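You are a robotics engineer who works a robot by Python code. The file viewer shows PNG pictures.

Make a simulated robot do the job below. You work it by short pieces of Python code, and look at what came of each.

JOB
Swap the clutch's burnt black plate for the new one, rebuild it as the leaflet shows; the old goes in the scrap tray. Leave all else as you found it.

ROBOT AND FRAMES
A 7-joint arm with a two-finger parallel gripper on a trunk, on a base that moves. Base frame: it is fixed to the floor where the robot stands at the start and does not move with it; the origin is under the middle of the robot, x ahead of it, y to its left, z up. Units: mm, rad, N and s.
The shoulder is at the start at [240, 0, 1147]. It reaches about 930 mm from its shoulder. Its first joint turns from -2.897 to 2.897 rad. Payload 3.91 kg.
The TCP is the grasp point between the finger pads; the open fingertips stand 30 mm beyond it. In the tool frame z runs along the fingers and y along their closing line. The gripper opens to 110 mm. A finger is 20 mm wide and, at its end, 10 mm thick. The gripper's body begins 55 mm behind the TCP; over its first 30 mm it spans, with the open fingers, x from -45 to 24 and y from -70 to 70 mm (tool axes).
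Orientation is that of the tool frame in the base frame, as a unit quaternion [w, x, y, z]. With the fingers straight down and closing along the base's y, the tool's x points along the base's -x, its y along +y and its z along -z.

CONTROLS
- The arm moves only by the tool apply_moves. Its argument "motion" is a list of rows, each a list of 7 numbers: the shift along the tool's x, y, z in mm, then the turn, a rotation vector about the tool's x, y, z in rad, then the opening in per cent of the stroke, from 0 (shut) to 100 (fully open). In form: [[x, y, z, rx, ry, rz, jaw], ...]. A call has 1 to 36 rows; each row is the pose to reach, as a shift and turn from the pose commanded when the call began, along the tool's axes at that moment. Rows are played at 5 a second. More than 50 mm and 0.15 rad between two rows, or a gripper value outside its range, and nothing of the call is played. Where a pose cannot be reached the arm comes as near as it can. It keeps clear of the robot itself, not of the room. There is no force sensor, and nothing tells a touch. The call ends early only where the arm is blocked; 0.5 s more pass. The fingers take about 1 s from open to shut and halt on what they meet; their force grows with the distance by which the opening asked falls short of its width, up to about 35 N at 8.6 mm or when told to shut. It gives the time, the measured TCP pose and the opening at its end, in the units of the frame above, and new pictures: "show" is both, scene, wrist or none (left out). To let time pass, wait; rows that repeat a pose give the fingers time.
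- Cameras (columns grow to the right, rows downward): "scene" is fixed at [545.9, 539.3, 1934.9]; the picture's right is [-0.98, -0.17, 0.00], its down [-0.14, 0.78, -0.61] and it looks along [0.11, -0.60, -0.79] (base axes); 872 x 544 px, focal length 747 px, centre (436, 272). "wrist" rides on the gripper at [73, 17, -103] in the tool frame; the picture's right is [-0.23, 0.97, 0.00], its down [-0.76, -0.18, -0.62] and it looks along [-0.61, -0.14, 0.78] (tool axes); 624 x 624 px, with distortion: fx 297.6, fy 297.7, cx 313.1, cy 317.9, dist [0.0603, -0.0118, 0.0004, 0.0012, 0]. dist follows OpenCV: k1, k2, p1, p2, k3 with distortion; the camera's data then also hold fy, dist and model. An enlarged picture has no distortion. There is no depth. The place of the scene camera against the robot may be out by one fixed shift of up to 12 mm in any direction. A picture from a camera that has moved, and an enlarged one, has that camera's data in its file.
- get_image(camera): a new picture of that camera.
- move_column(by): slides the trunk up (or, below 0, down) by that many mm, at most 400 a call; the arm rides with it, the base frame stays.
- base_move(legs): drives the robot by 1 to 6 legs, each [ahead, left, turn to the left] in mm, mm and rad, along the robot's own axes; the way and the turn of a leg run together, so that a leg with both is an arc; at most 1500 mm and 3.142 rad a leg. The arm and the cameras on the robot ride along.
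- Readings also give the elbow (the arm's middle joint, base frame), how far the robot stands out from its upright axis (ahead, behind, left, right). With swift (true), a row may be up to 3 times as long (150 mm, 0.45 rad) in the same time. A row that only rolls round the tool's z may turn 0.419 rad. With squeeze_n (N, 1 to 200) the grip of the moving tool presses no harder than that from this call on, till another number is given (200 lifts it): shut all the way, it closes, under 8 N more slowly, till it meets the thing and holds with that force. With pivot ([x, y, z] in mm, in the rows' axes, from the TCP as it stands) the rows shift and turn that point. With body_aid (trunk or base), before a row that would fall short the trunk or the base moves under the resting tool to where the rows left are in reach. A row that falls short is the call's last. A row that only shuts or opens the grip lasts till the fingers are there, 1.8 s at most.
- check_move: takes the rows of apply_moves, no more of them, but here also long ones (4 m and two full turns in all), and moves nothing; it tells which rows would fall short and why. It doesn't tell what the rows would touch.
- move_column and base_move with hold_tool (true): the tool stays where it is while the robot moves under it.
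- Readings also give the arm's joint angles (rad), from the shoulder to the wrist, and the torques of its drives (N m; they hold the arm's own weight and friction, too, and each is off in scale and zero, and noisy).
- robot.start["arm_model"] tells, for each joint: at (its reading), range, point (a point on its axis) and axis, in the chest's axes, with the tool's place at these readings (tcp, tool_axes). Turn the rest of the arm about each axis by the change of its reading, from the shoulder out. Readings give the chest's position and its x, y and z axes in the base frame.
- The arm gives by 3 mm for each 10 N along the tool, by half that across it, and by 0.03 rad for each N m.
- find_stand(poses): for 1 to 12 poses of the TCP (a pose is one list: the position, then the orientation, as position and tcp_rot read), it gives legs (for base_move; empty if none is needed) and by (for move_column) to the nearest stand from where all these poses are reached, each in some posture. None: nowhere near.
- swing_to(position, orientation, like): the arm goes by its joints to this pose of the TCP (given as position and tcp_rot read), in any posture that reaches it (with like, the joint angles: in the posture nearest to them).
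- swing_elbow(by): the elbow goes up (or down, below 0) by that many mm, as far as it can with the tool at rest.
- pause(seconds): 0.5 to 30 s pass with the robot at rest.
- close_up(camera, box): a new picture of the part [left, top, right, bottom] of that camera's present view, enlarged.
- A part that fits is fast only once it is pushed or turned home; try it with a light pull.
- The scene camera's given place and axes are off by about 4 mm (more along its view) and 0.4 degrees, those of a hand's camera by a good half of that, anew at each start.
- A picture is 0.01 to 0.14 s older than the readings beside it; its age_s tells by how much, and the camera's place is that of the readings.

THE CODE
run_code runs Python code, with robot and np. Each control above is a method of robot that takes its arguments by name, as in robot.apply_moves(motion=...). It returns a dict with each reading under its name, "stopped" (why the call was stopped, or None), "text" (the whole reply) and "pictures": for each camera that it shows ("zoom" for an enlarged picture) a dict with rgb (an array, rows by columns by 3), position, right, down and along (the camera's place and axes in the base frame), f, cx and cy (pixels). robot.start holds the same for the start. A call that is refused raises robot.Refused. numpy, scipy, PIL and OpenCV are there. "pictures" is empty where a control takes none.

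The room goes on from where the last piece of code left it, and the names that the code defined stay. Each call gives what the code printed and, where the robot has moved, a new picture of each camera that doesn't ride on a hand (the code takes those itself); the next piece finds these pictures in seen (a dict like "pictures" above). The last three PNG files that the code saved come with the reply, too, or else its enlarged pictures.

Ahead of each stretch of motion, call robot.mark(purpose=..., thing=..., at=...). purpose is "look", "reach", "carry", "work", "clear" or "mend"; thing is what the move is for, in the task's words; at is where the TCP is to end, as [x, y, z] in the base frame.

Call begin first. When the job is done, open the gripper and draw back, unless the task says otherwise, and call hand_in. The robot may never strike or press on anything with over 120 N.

Request:
begin()

```text
The code runs in /workdir/runs/start0.
time_s: 0.0
position: [311.3, -297.3, 1139.7]
tcp_rot: [0.0, 0.0, 1.0, 0.0]
gripper_width: 110.0
joint angles: [0.159, 1.756, 1.023, 2.285, 1.056, 1.841, 0.576]
joint torques: [0.6, 9.92, -6.79, -3.07, 0.01, 0.03, -0.03]
elbow: [581.7, -86.6, 1230.9]
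trunk travel left (down, up): [-662.0, 20.0]
robot x, y, heading: [1.0, 3.8, 0.004]
stands out: [650.0, 340.0, 340.0, 367.0]
chest position: [139.7, 0.5, 1147.8]
chest axes: [[1.0, 0.0, 0.0], [0.0, 1.0, 0.0], [0.0, 0.0, 1.0]]
at 0 s; pictures: scene
```

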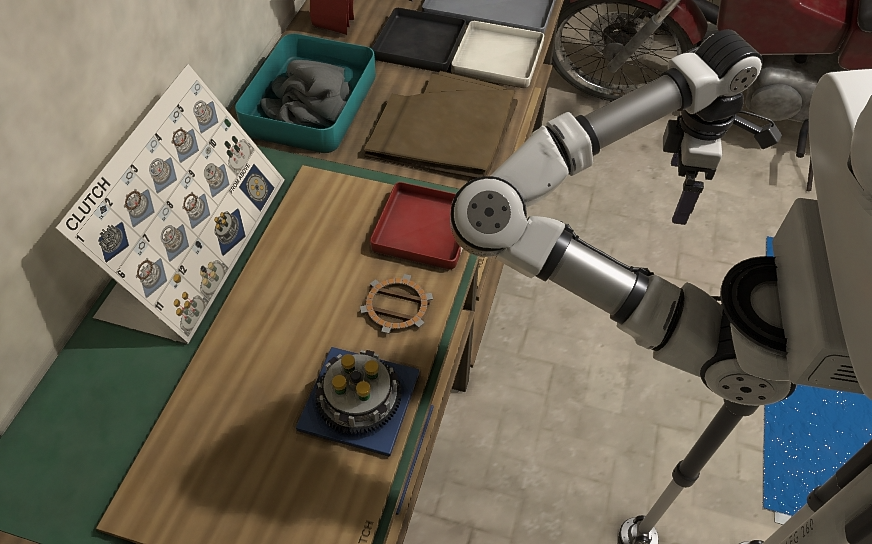

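```python
from PIL import Image
import cv2, json
print({k:(v if k not in('pictures',) else None) for k,v in robot.start.items()})
def sv(p,name):
    Image.fromarray(np.asarray(p['rgb']).astype(np.uint8)).save(name)
    return p
z1=robot.close_up(camera='scene',box=[50,55,290,350])['pictures']['zoom']
sv(z1,'leaflet.png')
z2=robot.close_up(camera='scene',box=[285,335,435,465])['pictures']['zoom']
sv(z2,'clutch.png')
z3=robot.close_up(camera='scene',box=[340,170,480,345])['pictures']['zoom']
sv(z3,'plate.png')
print({k:v for k,v in z1.items() if k!='rgb'}, z1['rgb'].shape)
```

```text
{'stopped': None, 'text': 'time_s: 0.0\nposition: [311.3, -297.3, 1139.7]\ntcp_rot: [0.0, 0.0, 1.0, 0.0]\ngripper_width: 110.0\njoint angles: [0.159, 1.756, 1.023, 2.285, 1.056, 1.841, 0.576]\njoint torques: [0.6, 9.92, -6.79, -3.07, 0.01, 0.03, -0.03]\nelbow: [581.7, -86.6, 1230.9]\ntrunk travel left (down, up): [-662.0, 20.0]\nrobot x, y, heading: [1.0, 3.8, 0.004]\nstands out: [650.0, 340.0, 340.0, 367.0]\nchest position: [139.7, 0.5, 1147.8]\nchest axes: [[1.0, 0.0, 0.0], [0.0, 1.0, 0.0], [0.0, 0.0, 1.0]]', 'time_s': 0.0, 'position': [311.3, -297.3, 1139.7], 'tcp_rot': [0.0, 0.0, 1.0, 0.0], 'gripper_width': 110.0, 'joint angles': [0.159, 1.756, 1.023, 2.285, 1.056, 1.841, 0.576], 'joint torques': [0.6, 9.92, -6.79, -3.07, 0.01, 0.03, -0.03], 'elbow': [581.7, -86.6, 1230.9], 'trunk travel left (down, up)': [-662.0, 20.0], 'robot x, y, heading': [1.0, 3.8, 0.004], 'stands out': [650.0, 340.0, 340.0, 367.0], 'chest position': [139.7, 0.5, 1147.8], 'chest axes': [[1.0, 0.0, 0.0], [0.0, 1.0, 0.0], [0.0, 0.0, 1.0]], 'pictures': None, 'arm_model': {'at': [0.159, 1.75528, 1.02189, 2.28464, 1.05575, 1.84115, 0.57526], 'range': [[-2.86234, 2.86234], [-1.15192, 2.16421], [-2.56563, 2.56563], [0.03491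, 2.56563], [-2.86234, 2.86234], [-2.00713, 2.00713], [-3.00197, 3.00197]], 'point': [[100.0, 0.0, 100.0], [100.0, 0.0, 0.0], [204.8, -16.8, 19.8], [441.3, -85.2, 84.1], [368.7, -168.7, 131.7], [170.7, -296.9, 197.2], [170.6, -296.9, 127.2]], 'axis': [[0.0, 0.0, -1.0], [-0.1583, -0.9874, 0.0], [0.9706, -0.1556, 0.1835], [0.072, -0.5399, -0.8386], [-0.809, -0.5234, 0.2675], [0.5431, -0.8396, -0.0002], [-0.0006, -0.0001, -1.0]], 'slides': [False, False, False, False, False, False, False], 'tcp': [170.6, -296.9, -7.8], 'tool_axes': [[-1.0, 0.001, 0.0006], [0.001, 1.0, -0.0001], [-0.0006, -0.0001, -1.0]]}}
{'position': array([ 545.9,  539.3, 1934.9]), 'right': array([-0.9849, -0.1732,  0.    ]), 'down': array([-0.137 ,  0.779 , -0.6118]), 'along': array([ 0.106 , -0.6026, -0.791 ]), 'f': 1378.1, 'cx': 804.0, 'cy': 400.2, 'age_s': 0.07} (544, 872, 3)
at 0 s; pictures: leaflet.png, clutch.png, plate.png
```

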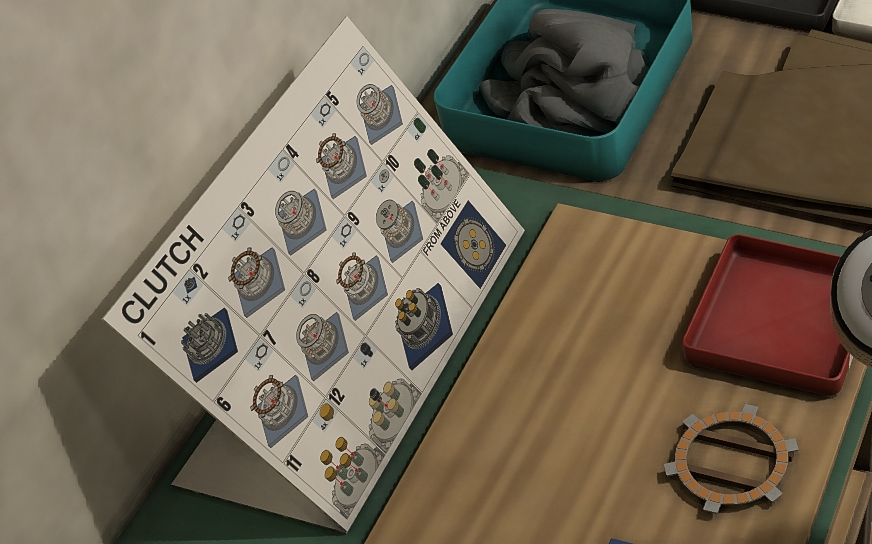

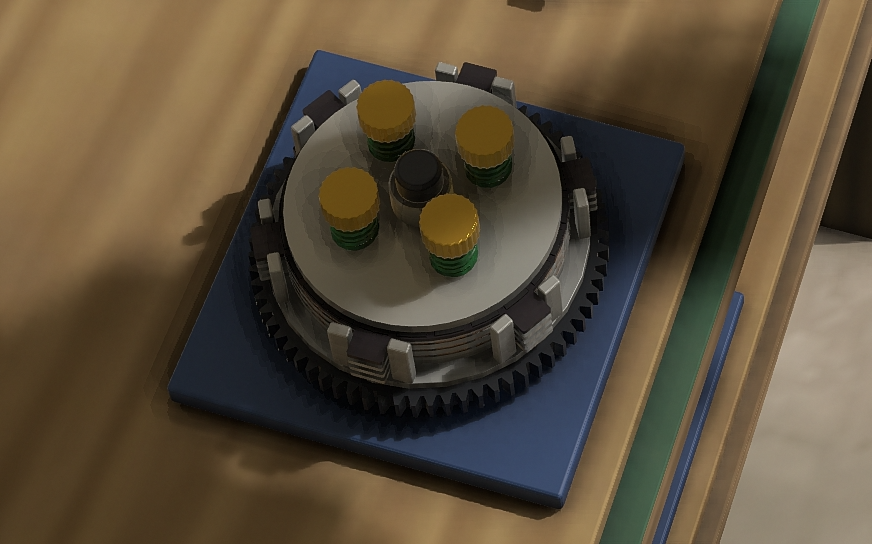

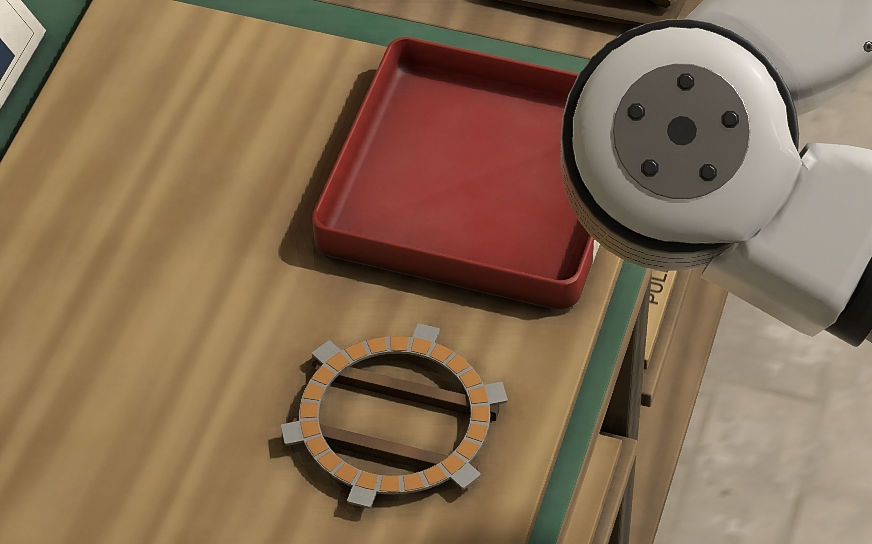

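```python
S0=robot.get_image(camera='scene')['pictures']['scene']
print({k:v for k,v in S0.items() if k!='rgb'})
def cam_R(p): return np.stack([p['right'],p['down'],p['along']],1).astype(float)
# mosaic at 6x
def mosaic(cam,box,scale=6,base=None):
    base=base or S0
    l,t,r,b=box
    W=int((r-l)*scale);H=int((b-t)*scale)
    out=np.zeros((H,W,3),np.uint8)
    tw,th=872/scale,544/scale
    x=l
    while x<r:
        y=t
        while y<b:
            bx=[int(x),int(y),int(min(872,x+tw)),int(min(544,y+th))]
            z=robot.close_up(camera=cam,box=bx)['pictures']['zoom']
            s=z['f']/base['f']
            # zoom px = s*(u-cx)+zcx
            M=np.array([[scale/s,0,scale*(base['cx']-z['cx']/s-l)],[0,scale/s,scale*(base['cy']-z['cy']/s-t)]])
            w=cv2.warpAffine(z['rgb'].astype(np.uint8),M,(W,H),flags=cv2.INTER_CUBIC)
            m=cv2.warpAffine(np.ones(z['rgb'].shape[:2],np.uint8)*255,M,(W,H))
            m=cv2.erode(m,np.ones((5,5),np.uint8))>250
            out[m]=w[m]
            y+=th-6
        x+=tw-6
    return out
mo=mosaic('scene',[50,55,290,350])
src=np.float32([[56,226],[189,65],[285,182],[188,343]])
src=(src-np.float32([50,55]))*6
dst=np.float32([[0,0],[1800,0],[1800,1270],[0,1270]])
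Hm=cv2.getPerspectiveTransform(src,dst)
rect=cv2.warpPerspective(mo,Hm,(1800,1270),flags=cv2.INTER_CUBIC)
Image.fromarray(rect).save('leaf_rect.png')
```

```text
{'position': array([ 545.9,  539.3, 1934.9]), 'right': array([-0.9849, -0.1732,  0.    ]), 'down': array([-0.137 ,  0.779 , -0.6118]), 'along': array([ 0.106 , -0.6026, -0.791 ]), 'f': 747.3, 'cx': 436.0, 'cy': 272.0, 'age_s': 0.07}
at 0 s; pictures: leaf_rect.png
```

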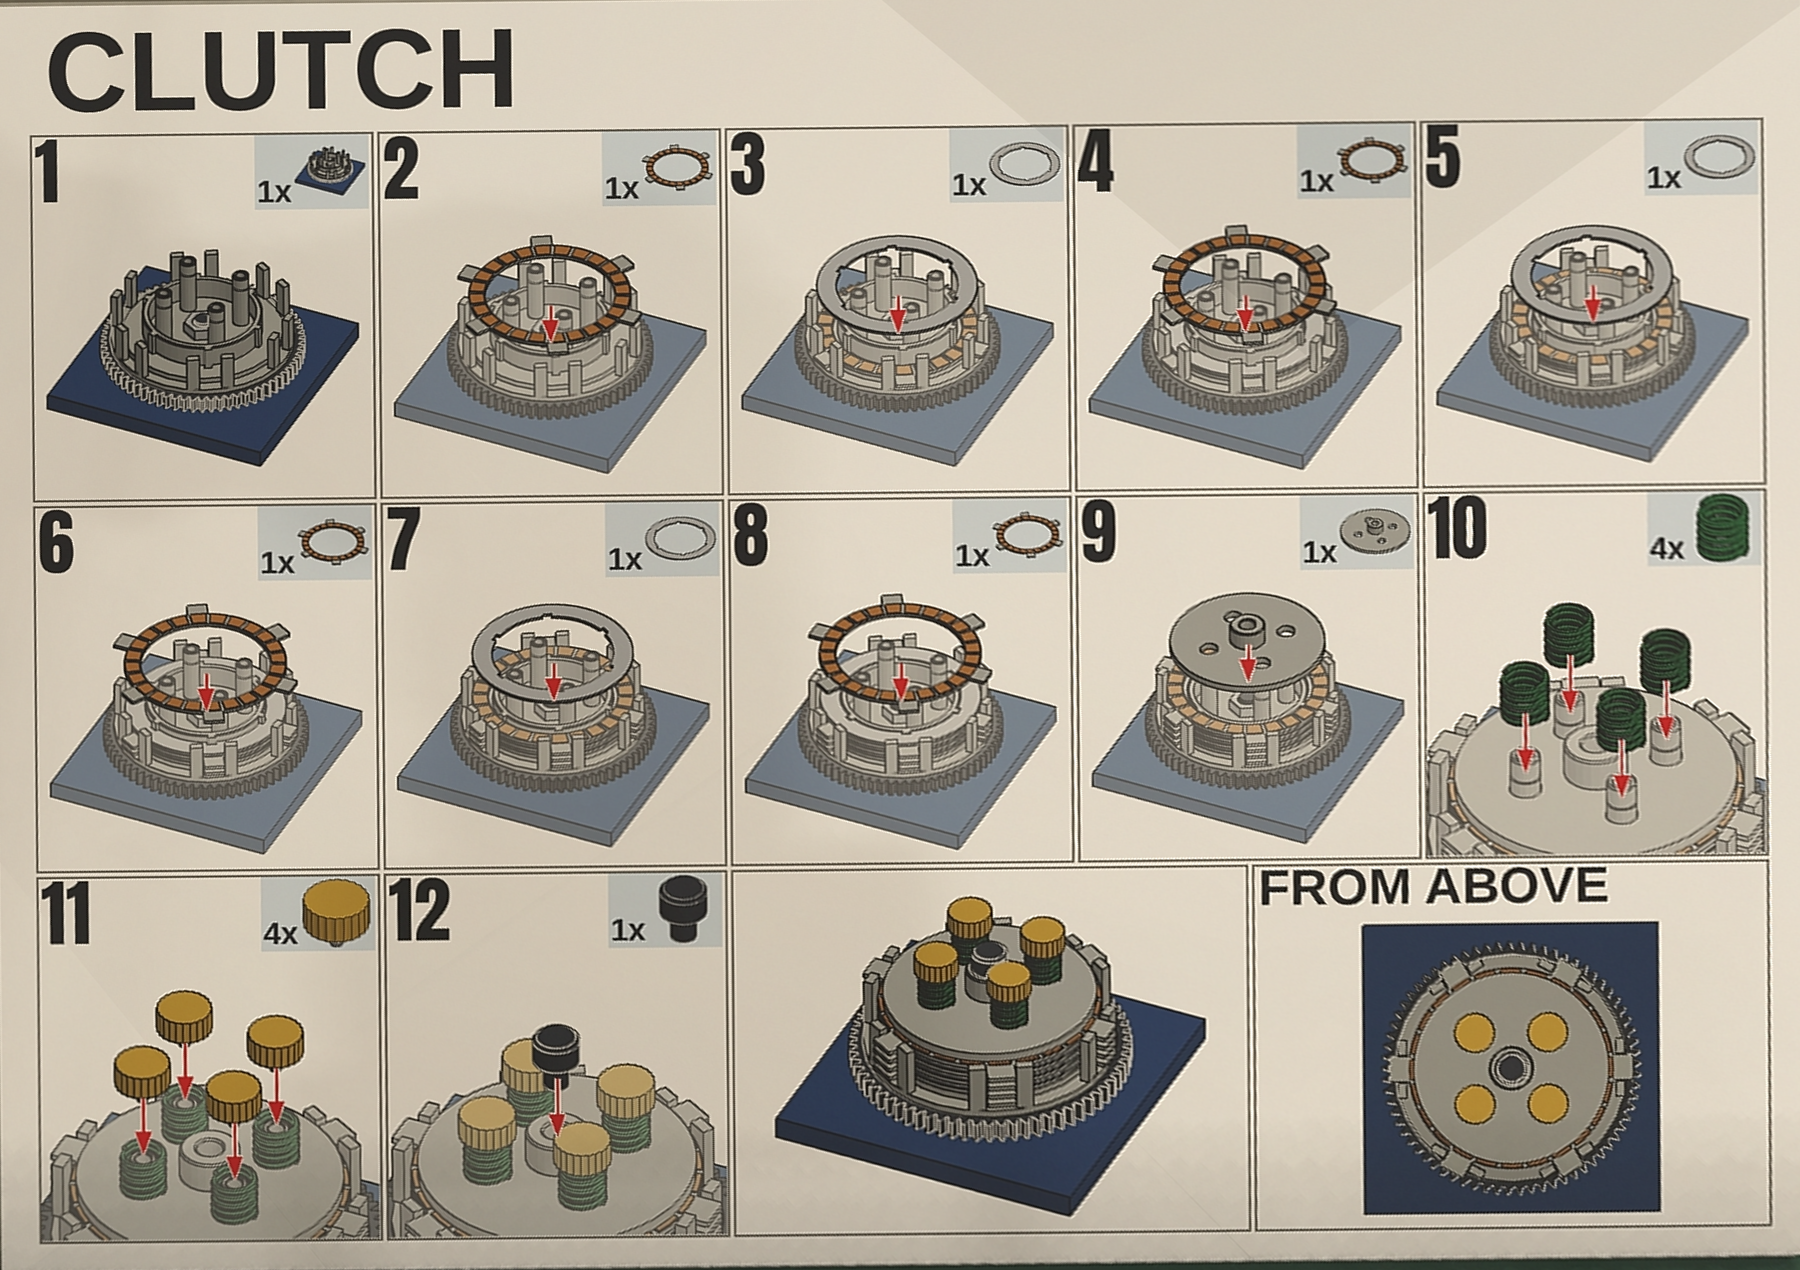

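```python
dst=np.float32([[0,0],[3600,0],[3600,2540],[0,2540]])
Hm=cv2.getPerspectiveTransform(src,dst)
rect=cv2.warpPerspective(mo,Hm,(3600,2540),flags=cv2.INTER_CUBIC)
Image.fromarray(rect[960:1760,1440:3600]).save('a.png')
Image.fromarray(rect[1720:2520,40:2500]).save('b.png')
mc=mosaic('scene',[290,335,430,465])
Image.fromarray(cv2.resize(mc,None,fx=2,fy=2,interpolation=cv2.INTER_CUBIC)).save('c.png')
```

```text
at 0 s; pictures: c.png
```

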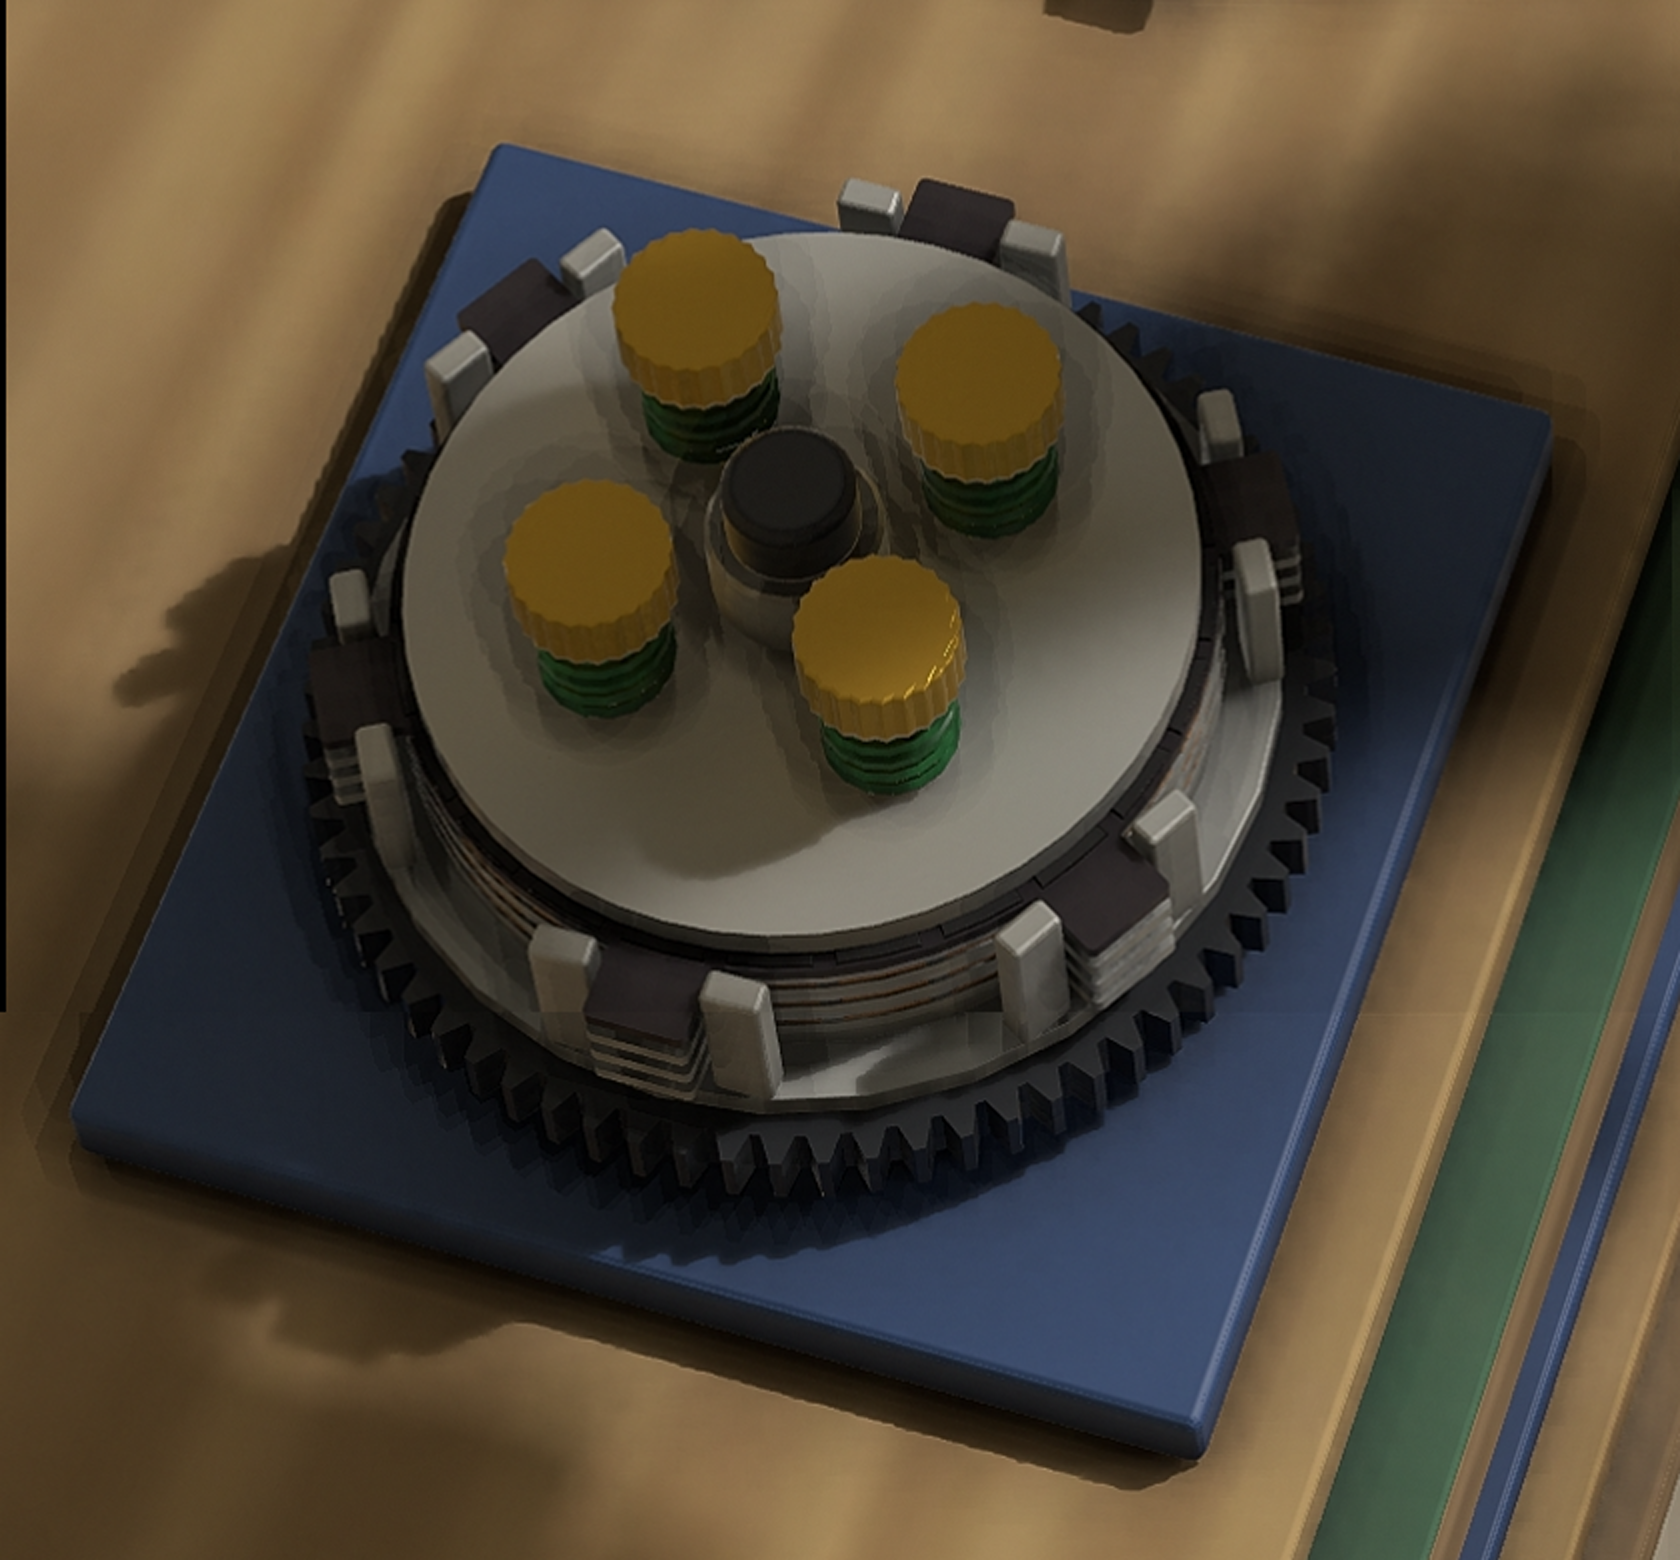

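View /workdir/runs/start0/a.png

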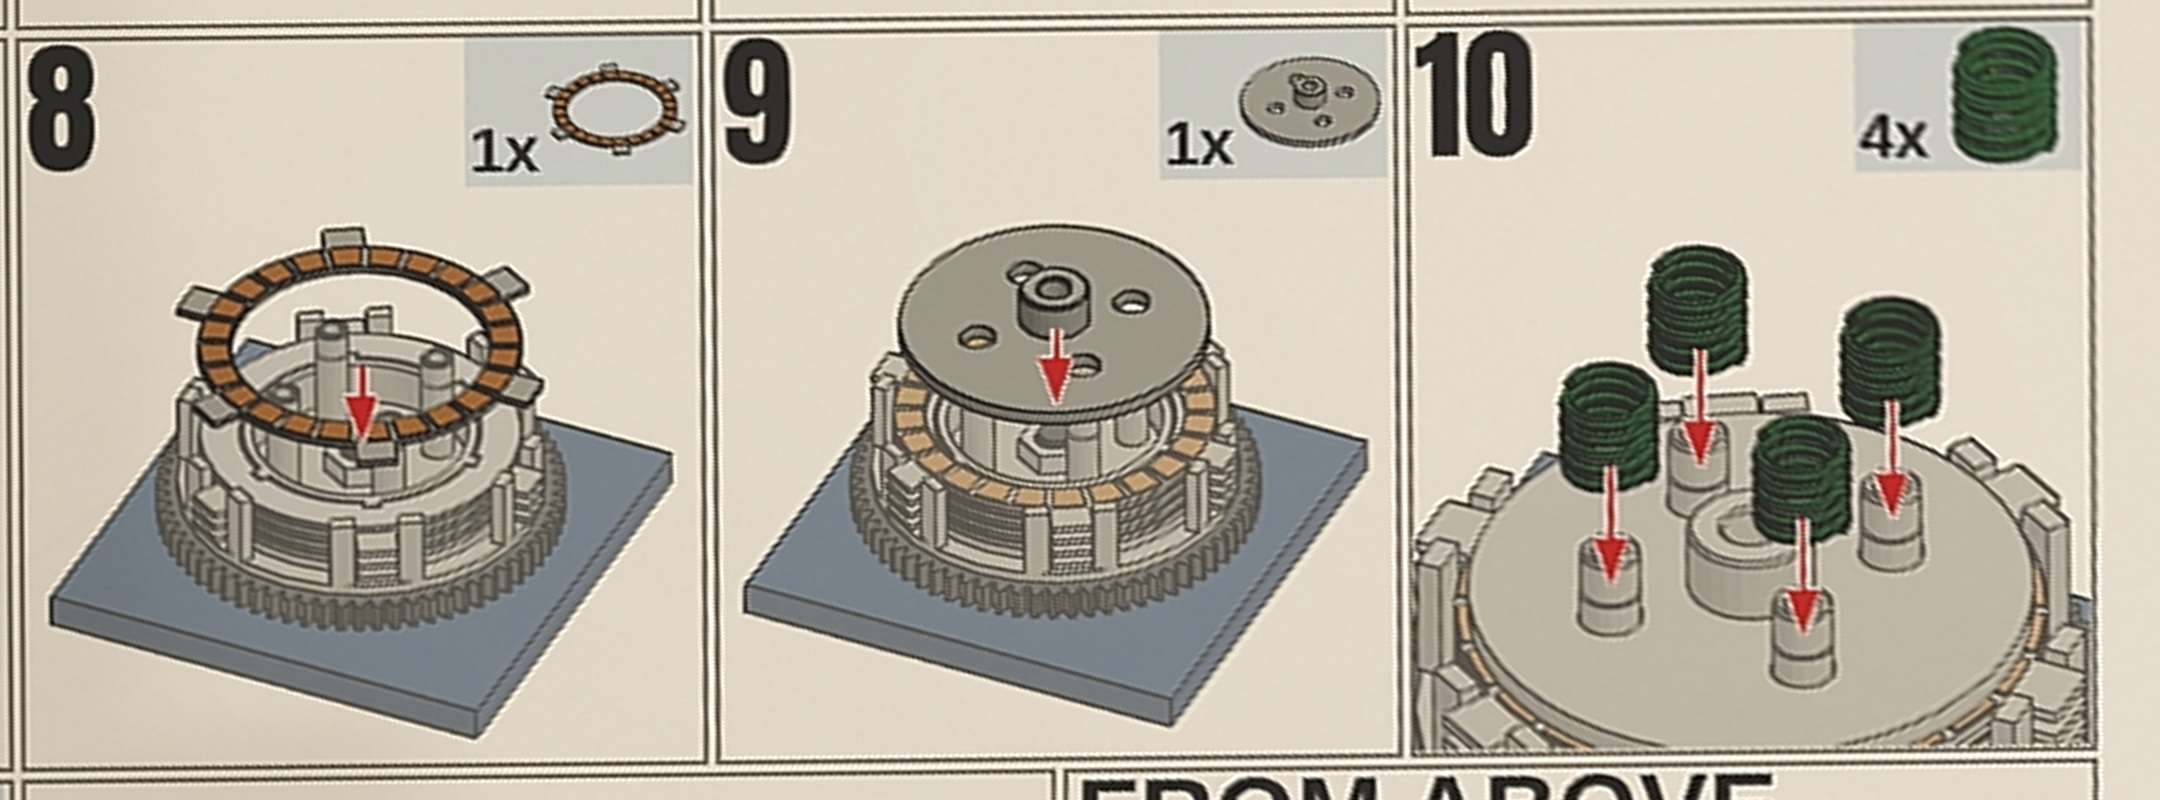

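View /workdir/runs/start0/b.png

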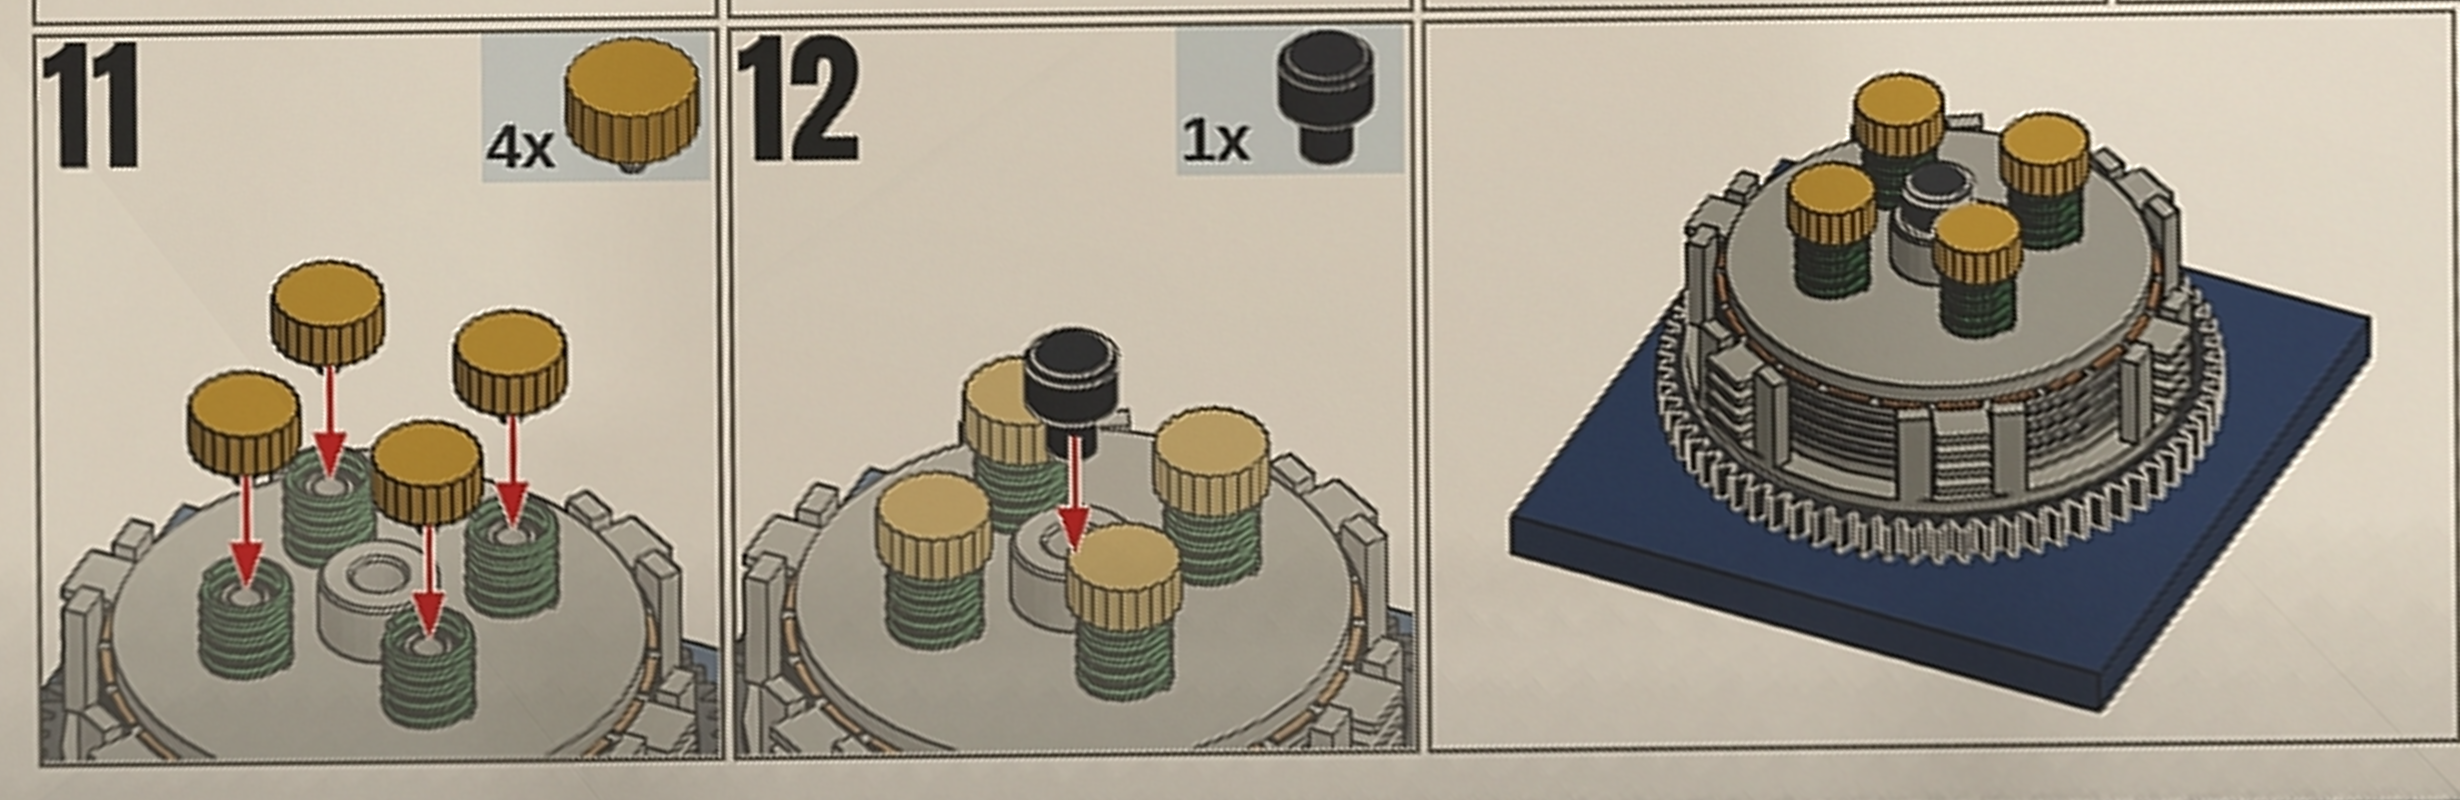

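```python
W0=robot.get_image(camera='wrist')['pictures']['wrist']
print({k:v for k,v in W0.items() if k!='rgb'})
Image.fromarray(cv2.resize(W0['rgb'].astype(np.uint8),None,fx=2,fy=2,interpolation=cv2.INTER_CUBIC)).save('w0.png')
```

```text
{'position': array([ 238. , -280. , 1243.1]), 'right': array([2.286e-01, 9.735e-01, 2.000e-04]), 'down': array([ 0.7615, -0.1789,  0.6231]), 'along': array([ 0.6066, -0.1423, -0.7822]), 'f': 297.6, 'cx': 313.1, 'cy': 317.9, 'fy': 297.7, 'dist': array([ 0.0603, -0.0118,  0.0004,  0.0012,  0.    ]), 'model': 'radial', 'age_s': 0.071}
at 0 s; pictures: w0.png
```

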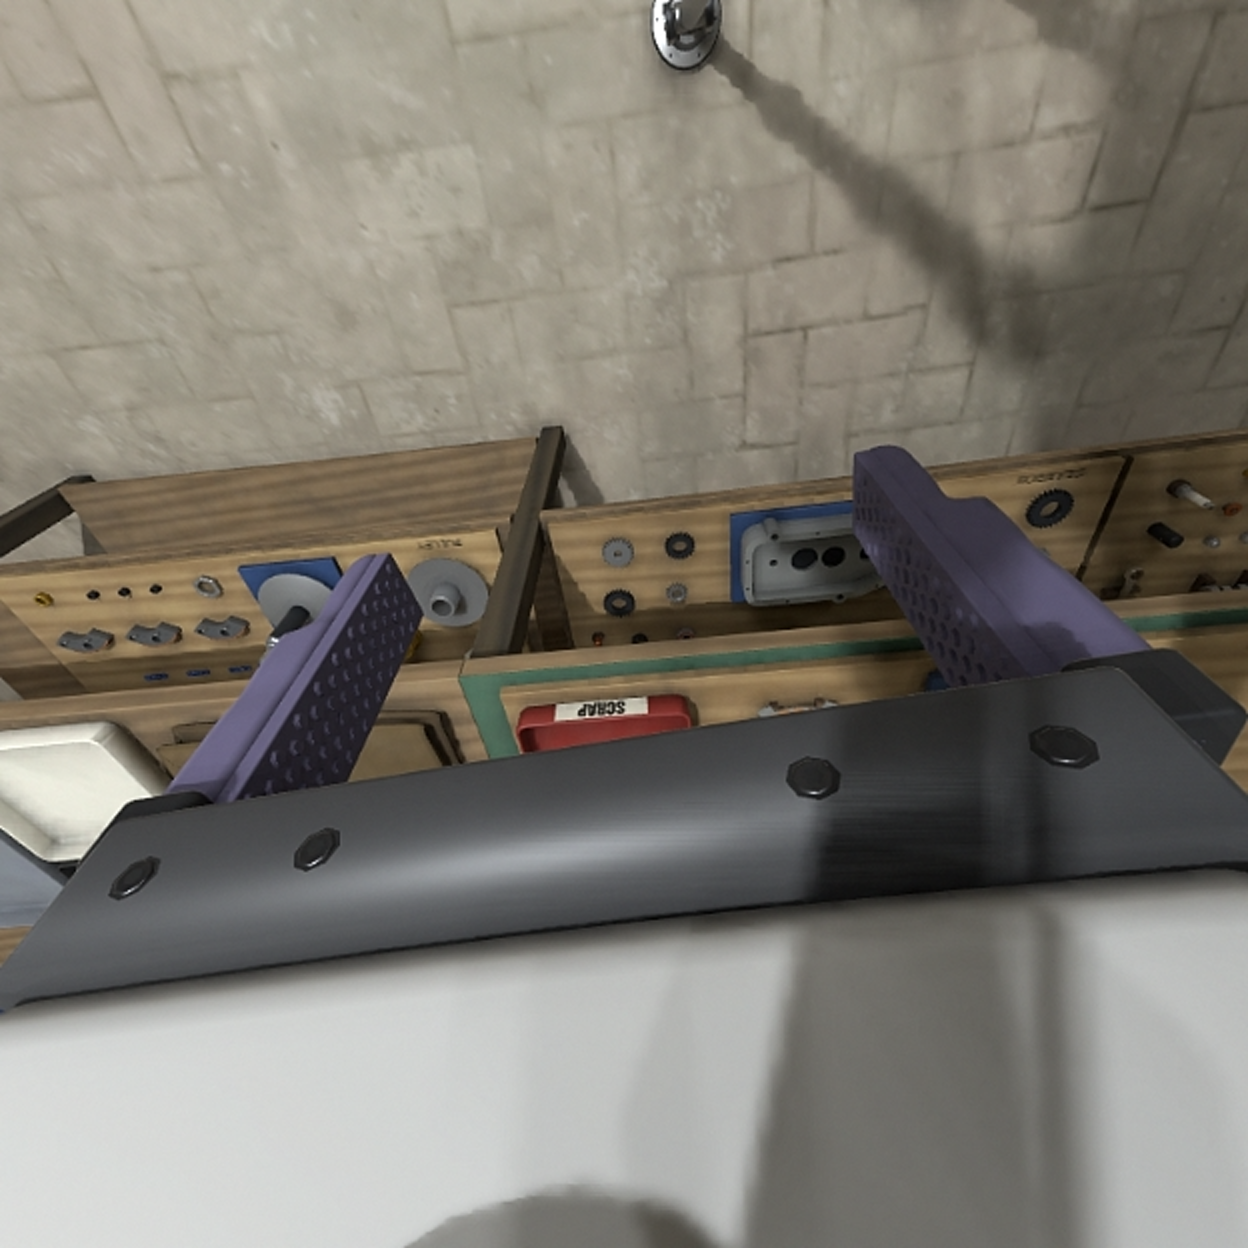

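```python
def ray(p,u,v):
    if 'dist' in p and p.get('dist') is not None and np.any(p['dist']):
        K=np.array([[p['f'],0,p['cx']],[0,p.get('fy',p['f']),p['cy']],[0,0,1.]])
        x,y=cv2.undistortPoints(np.array([[[u,v]]],float),K,np.array(p['dist'],float))[0,0]
    else:
        x,y=(u-p['cx'])/p['f'],(v-p['cy'])/p['f']
    d=cam_R(p)@np.array([x,y,1.]); return np.array(p['position'],float),d/np.linalg.norm(d)
def onz(p,u,v,z):
    o,d=ray(p,u,v); return o+d*(z-o[2])/d[2]
def proj(p,P):
    P=np.atleast_2d(np.array(P,float))
    c=(P-p['position'])@np.linalg.inv(cam_R(p)).T
    if 'dist' in p and p.get('dist') is not None and np.any(p['dist']):
        K=np.array([[p['f'],0,p['cx']],[0,p.get('fy',p['f']),p['cy']],[0,0,1.]])
        return cv2.projectPoints(c,np.zeros(3),np.zeros(3),K,np.array(p['dist'],float))[0][:,0]
    return np.stack([p['f']*c[:,0]/c[:,2]+p['cx'],p['f']*c[:,1]/c[:,2]+p['cy']],1)
def tri(obs):
    A=np.zeros((3,3));b=np.zeros(3);rs=[]
    for p,u,v in obs:
        o,d=ray(p,u,v);M=np.eye(3)-np.outer(d,d);A+=M;b+=M@o;rs.append((o,M))
    X=np.linalg.solve(A,b)
    return X,[round(float(np.linalg.norm(M@(X-o))),2) for o,M in rs]
def zoom(cam,box,name=None):
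    z=robot.close_up(camera=cam,box=[int(b) for b in box])['pictures']['zoom']
    if name: sv(z,name)
    return z
za=zoom('wrist',[215,300,365,400],'a.png')
zb=zoom('wrist',[360,290,510,390],'b.png')
zc=zoom('scene',[380,160,520,290],'c.png')
```

```text
at 0 s; pictures: a.png, b.png, c.png
```

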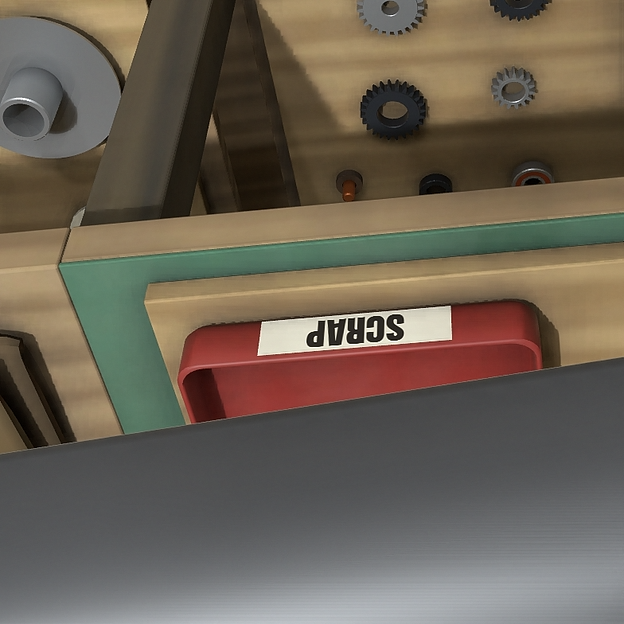

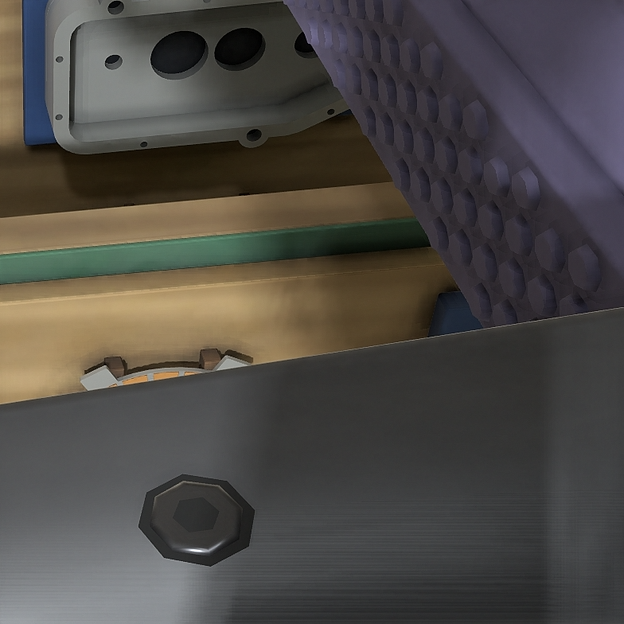

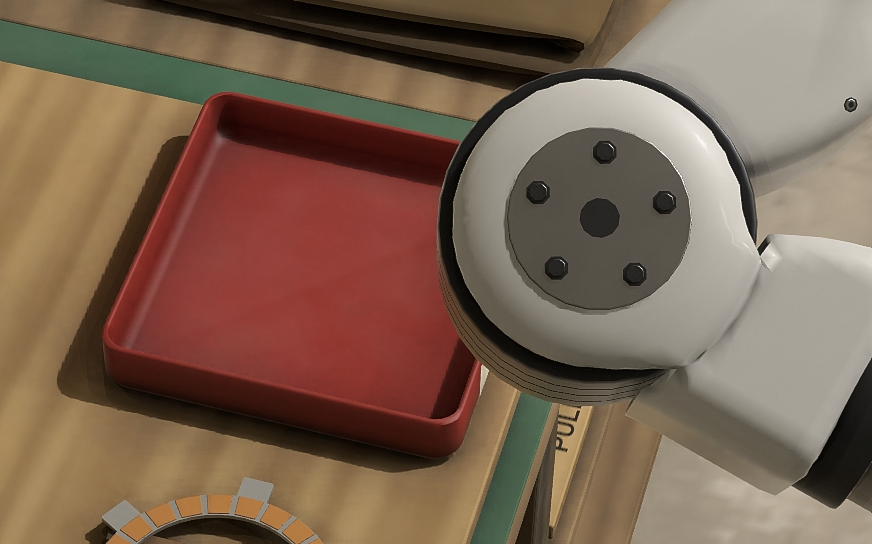

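```python
print(tri([(za,538,345),(zc,457,421)]))
print(tri([(zb,97,378),(z3,496,392)]))
print(tri([(zb,436,303),(z2,684,146)]))
```

```text
(array([ 659.5261056 , -319.31472007,  845.0208466 ]), [3.87, 3.87])
(array([ 694.38613191, -245.88711322,  822.75580573]), [4.76, 4.76])
(array([683.68064746, -92.75729223, 819.89560983]), [4.33, 4.33])
at 0 s; pictures: none, as the robot has not moved
```

```python
def c2s(u,v): return 290+u/12,335+v/12
for n,(u,v),z in [('pin',(790,482),890),('k1',(697,300),897),('k2',(978,374),897),('k3',(878,629),897),('k4',(590,552),897),('pp L',(402,590),865),('pp R',(1203,570),865),
   ('b1',(500,147),820),('b2',(1549,413),820),('b3',(1200,1418),820),('b4',(73,1110),820)]:
    print(n,onz(S0,*c2s(u,v),z).round(1))
for n,(u,v) in [('t1',(426,332)),('t2',(496,392)),('t3',(465,474)),('t4',(361,496)),('t5',(292,432)),('t6',(326,352))]:
    print(n,onz(z3,u,v,822).round(1))
for n,(u,v) in [('tr1',(215,95)),('tr2',(104,340)),('tr3',(457,422))]:
    print(n,onz(zc,u,v,843).round(1))
for n,(u,v) in [('board1',(302,166)),('board2',(97,529)),('leaf1',(188,343)),('leaf2',(285,182))]:
    print(n,onz(S0,u,v,808).round(1))
from scipy.spatial.transform import Rotation as Ro
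def quat(R):
    q=Ro.from_matrix(R).as_quat(); return [float(q[3]),float(q[0]),float(q[1]),float(q[2])]
def Rq(q): return Ro.from_quat([q[1],q[2],q[3],q[0]]).as_matrix()
R0=Rq([0,0,1,0])
def Ryaw(a): return Ro.from_euler('z',a,degrees=True).as_matrix()@R0
poses=[[770,0,900]+quat(Ryaw(0)),[950,0,840]+quat(Ryaw(0)),[740,-400,860]+quat(Ryaw(0)),[750,-220,840]+quat(Ryaw(0)),[770,0,1000]+quat(Ryaw(0))]
r=robot.find_stand(poses=poses);print(r['text'])
```

```text
pin [775.9 -29.4 890. ]
k1 [793.3 -50.6 897. ]
k2 [753.6 -45.9 897. ]
k3 [757.9  -6.2 897. ]
k4 [797.8 -10.8 897. ]
pp L [829.1 -17.7 865. ]
pp R [723.2 -39.4 865. ]
b1 [ 846.3 -114.5  820. ]
b2 [687.3 -97.2 820. ]
b3 [704.3  60.9 820. ]
b4 [863.9  43.9 820. ]
t1 [ 747.  -287.9  822. ]
t2 [ 697.5 -251.3  822. ]
t3 [ 704.6 -190.9  822. ]
t4 [ 760.4 -165.8  822. ]
t5 [ 809.5 -202.4  822. ]
t6 [ 803.  -262.7  822. ]
tr1 [ 809.8 -505.2  843. ]
tr2 [ 827.8 -344.   843. ]
tr3 [ 661.8 -324.7  843. ]
board1 [1029.2 -552.1  808. ]
board2 [1114.9  251.1  808. ]
leaf1 [1103.1  -85.9  808. ]
leaf2 [1051.  -499.8  808. ]
legs: [[150.0, 0.0, 0.0]]
by: 0.0
at 0 s; pictures: scene
```

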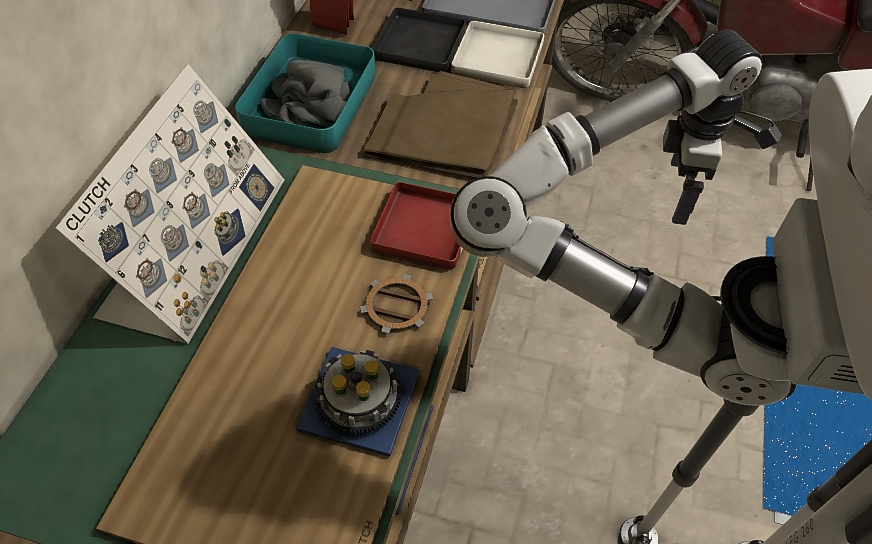

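```python
class St: pass
st=St(); st.p=np.array([311.3,-297.3,1139.7]); st.R=R0.copy(); st.jaw=100.; st.last=robot.start; st.log=[]
def pct(w): return float(np.clip(w/110*100,0,100))
def torows(poses):
    rows=[]
    for p,R,j in poses:
        rows.append([float(x) for x in st.R.T@(np.array(p)-st.p)]+[float(x) for x in Ro.from_matrix(st.R.T@R).as_rotvec()]+[float(j)])
    return rows
def yaw_of(R):
    return float(np.degrees(np.arctan2(-R[0,1],R[1,1])))
def tilt_of(R): return np.degrees(np.array([R[0,2],R[1,2]]))
def show(r):
    P=np.array(r['position']);R=Rq(r['tcp_rot'])
    print('t',r['time_s'],'pos',P,'err',(P-st.p).round(2),'yaw %.2f'%yaw_of(R),'rerr',np.degrees(Ro.from_matrix(R@st.R.T).as_rotvec()).round(2),'w',r['gripper_width'],'stop',r['stopped'])
    print('   q',r['joint angles'],'tq',r['joint torques'])
def play(poses,**kw):
    r=None
    for i in range(0,len(poses),36):
        ch=poses[i:i+36]
        r=robot.apply_moves(motion=torows(ch),**kw)
        st.p=np.array(ch[-1][0],float);st.R=ch[-1][1].copy();st.jaw=ch[-1][2];st.last=r
        st.log.append((st.p.copy(),st.R.copy(),np.array(r['position']),Rq(r['tcp_rot']),r['gripper_width'],r['joint angles'],r['joint torques']))
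        show(r)
        if r['stopped']:
            print(r['text']); raise RuntimeError('stopped')
    return r
def line(p1,R1=None,j1=None,step=40,rstep=0.13,ease=True,frm=None,nmin=1):
    p0,Ra,j0=frm or (st.p,st.R,st.jaw)
    p1=np.array(p1,float); R1=Ra if R1 is None else R1; j1=j0 if j1 is None else j1
    rv=Ro.from_matrix(R1@Ra.T).as_rotvec()
    n=max(np.linalg.norm(p1-p0)/step,np.linalg.norm(rv)/rstep)
    n=max(nmin,int(np.ceil(n*(1.3 if ease else 1)-1e-6)))
    out=[]
    for k in range(1,n+1):
        t=k/n
        s=(0.5*t+0.5*(3*t*t-2*t**3)) if ease else t
        out.append((p0+(p1-p0)*s,Ro.from_rotvec(rv*s).as_matrix()@Ra,j0+(j1-j0)*s))
    return out
ps=line([770,-29,1000],Ryaw(-6.5),pct(40),step=45)
print(len(ps))
r=robot.check_move(motion=torows(ps));print(r['text'])
```

```text
16
every row is in reach
at 0 s; pictures: scene
```

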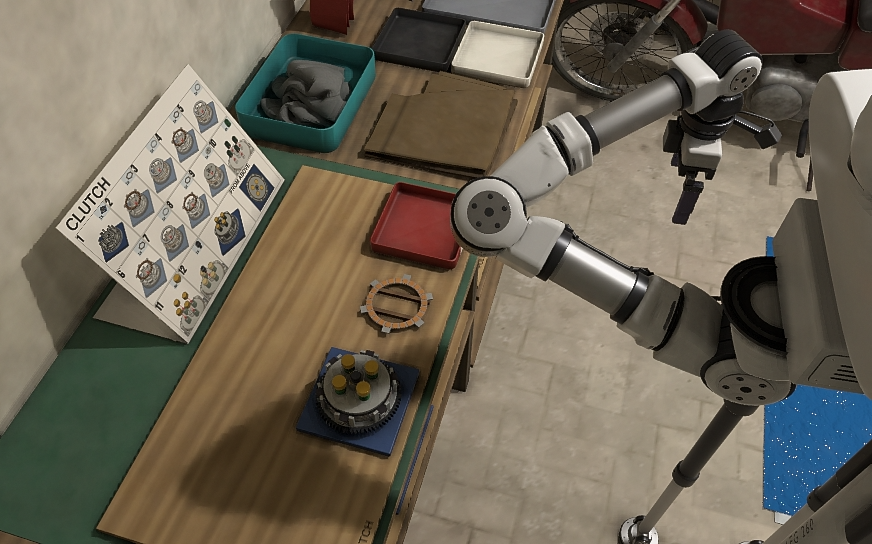

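```python
def wpic(name=None,sc=2):
    p=robot.get_image(camera='wrist')['pictures']['wrist']
    p['tcp']=np.array(st.last['position']);p['R']=Rq(st.last['tcp_rot'])
    if name: Image.fromarray(cv2.resize(p['rgb'].astype(np.uint8),None,fx=sc,fy=sc,interpolation=cv2.INTER_CUBIC)).save(name)
    return p
def wz(P,half=52,name=None,base=None):
    base=base or wpic()
    uv=np.array(P,float) if len(P)==2 else None
    if uv is None:
        q={k:v for k,v in base.items()}
        uv=proj(q,P)[0]
    u,v=np.clip(uv,half,624-half)
    z=zoom('wrist',[round(u)-half,round(v)-half,round(u)+half,round(v)+half],name)
    z['tcp']=base['tcp'];z['R']=base['R']
    return z
robot.mark(purpose='reach',thing='clutch',at=[700,-80,1010])
play(line([700,-80,1010],Ryaw(-6.5),pct(70),step=45))
W1=wpic('a.png')
Z1=wz([776,-29,875],75,'b.png',W1)
Z1n=wz([753,-227,822],75,'c.png',W1)
```

```text
t 3.3 pos [ 699.2  -80.3 1009.3] err [-0.8 -0.3 -0.7] yaw -6.88 rerr [-0.33  0.25 -0.38] w 70.2 stop None
   q [-0.787, 1.604, 1.424, 1.918, 1.484, 1.695, 2.121] tq [0.29, 13.98, -9.3, -0.08, 0.1, -0.03, -0.11]
at 3 s; pictures: scene, a.png, b.png, c.png
```

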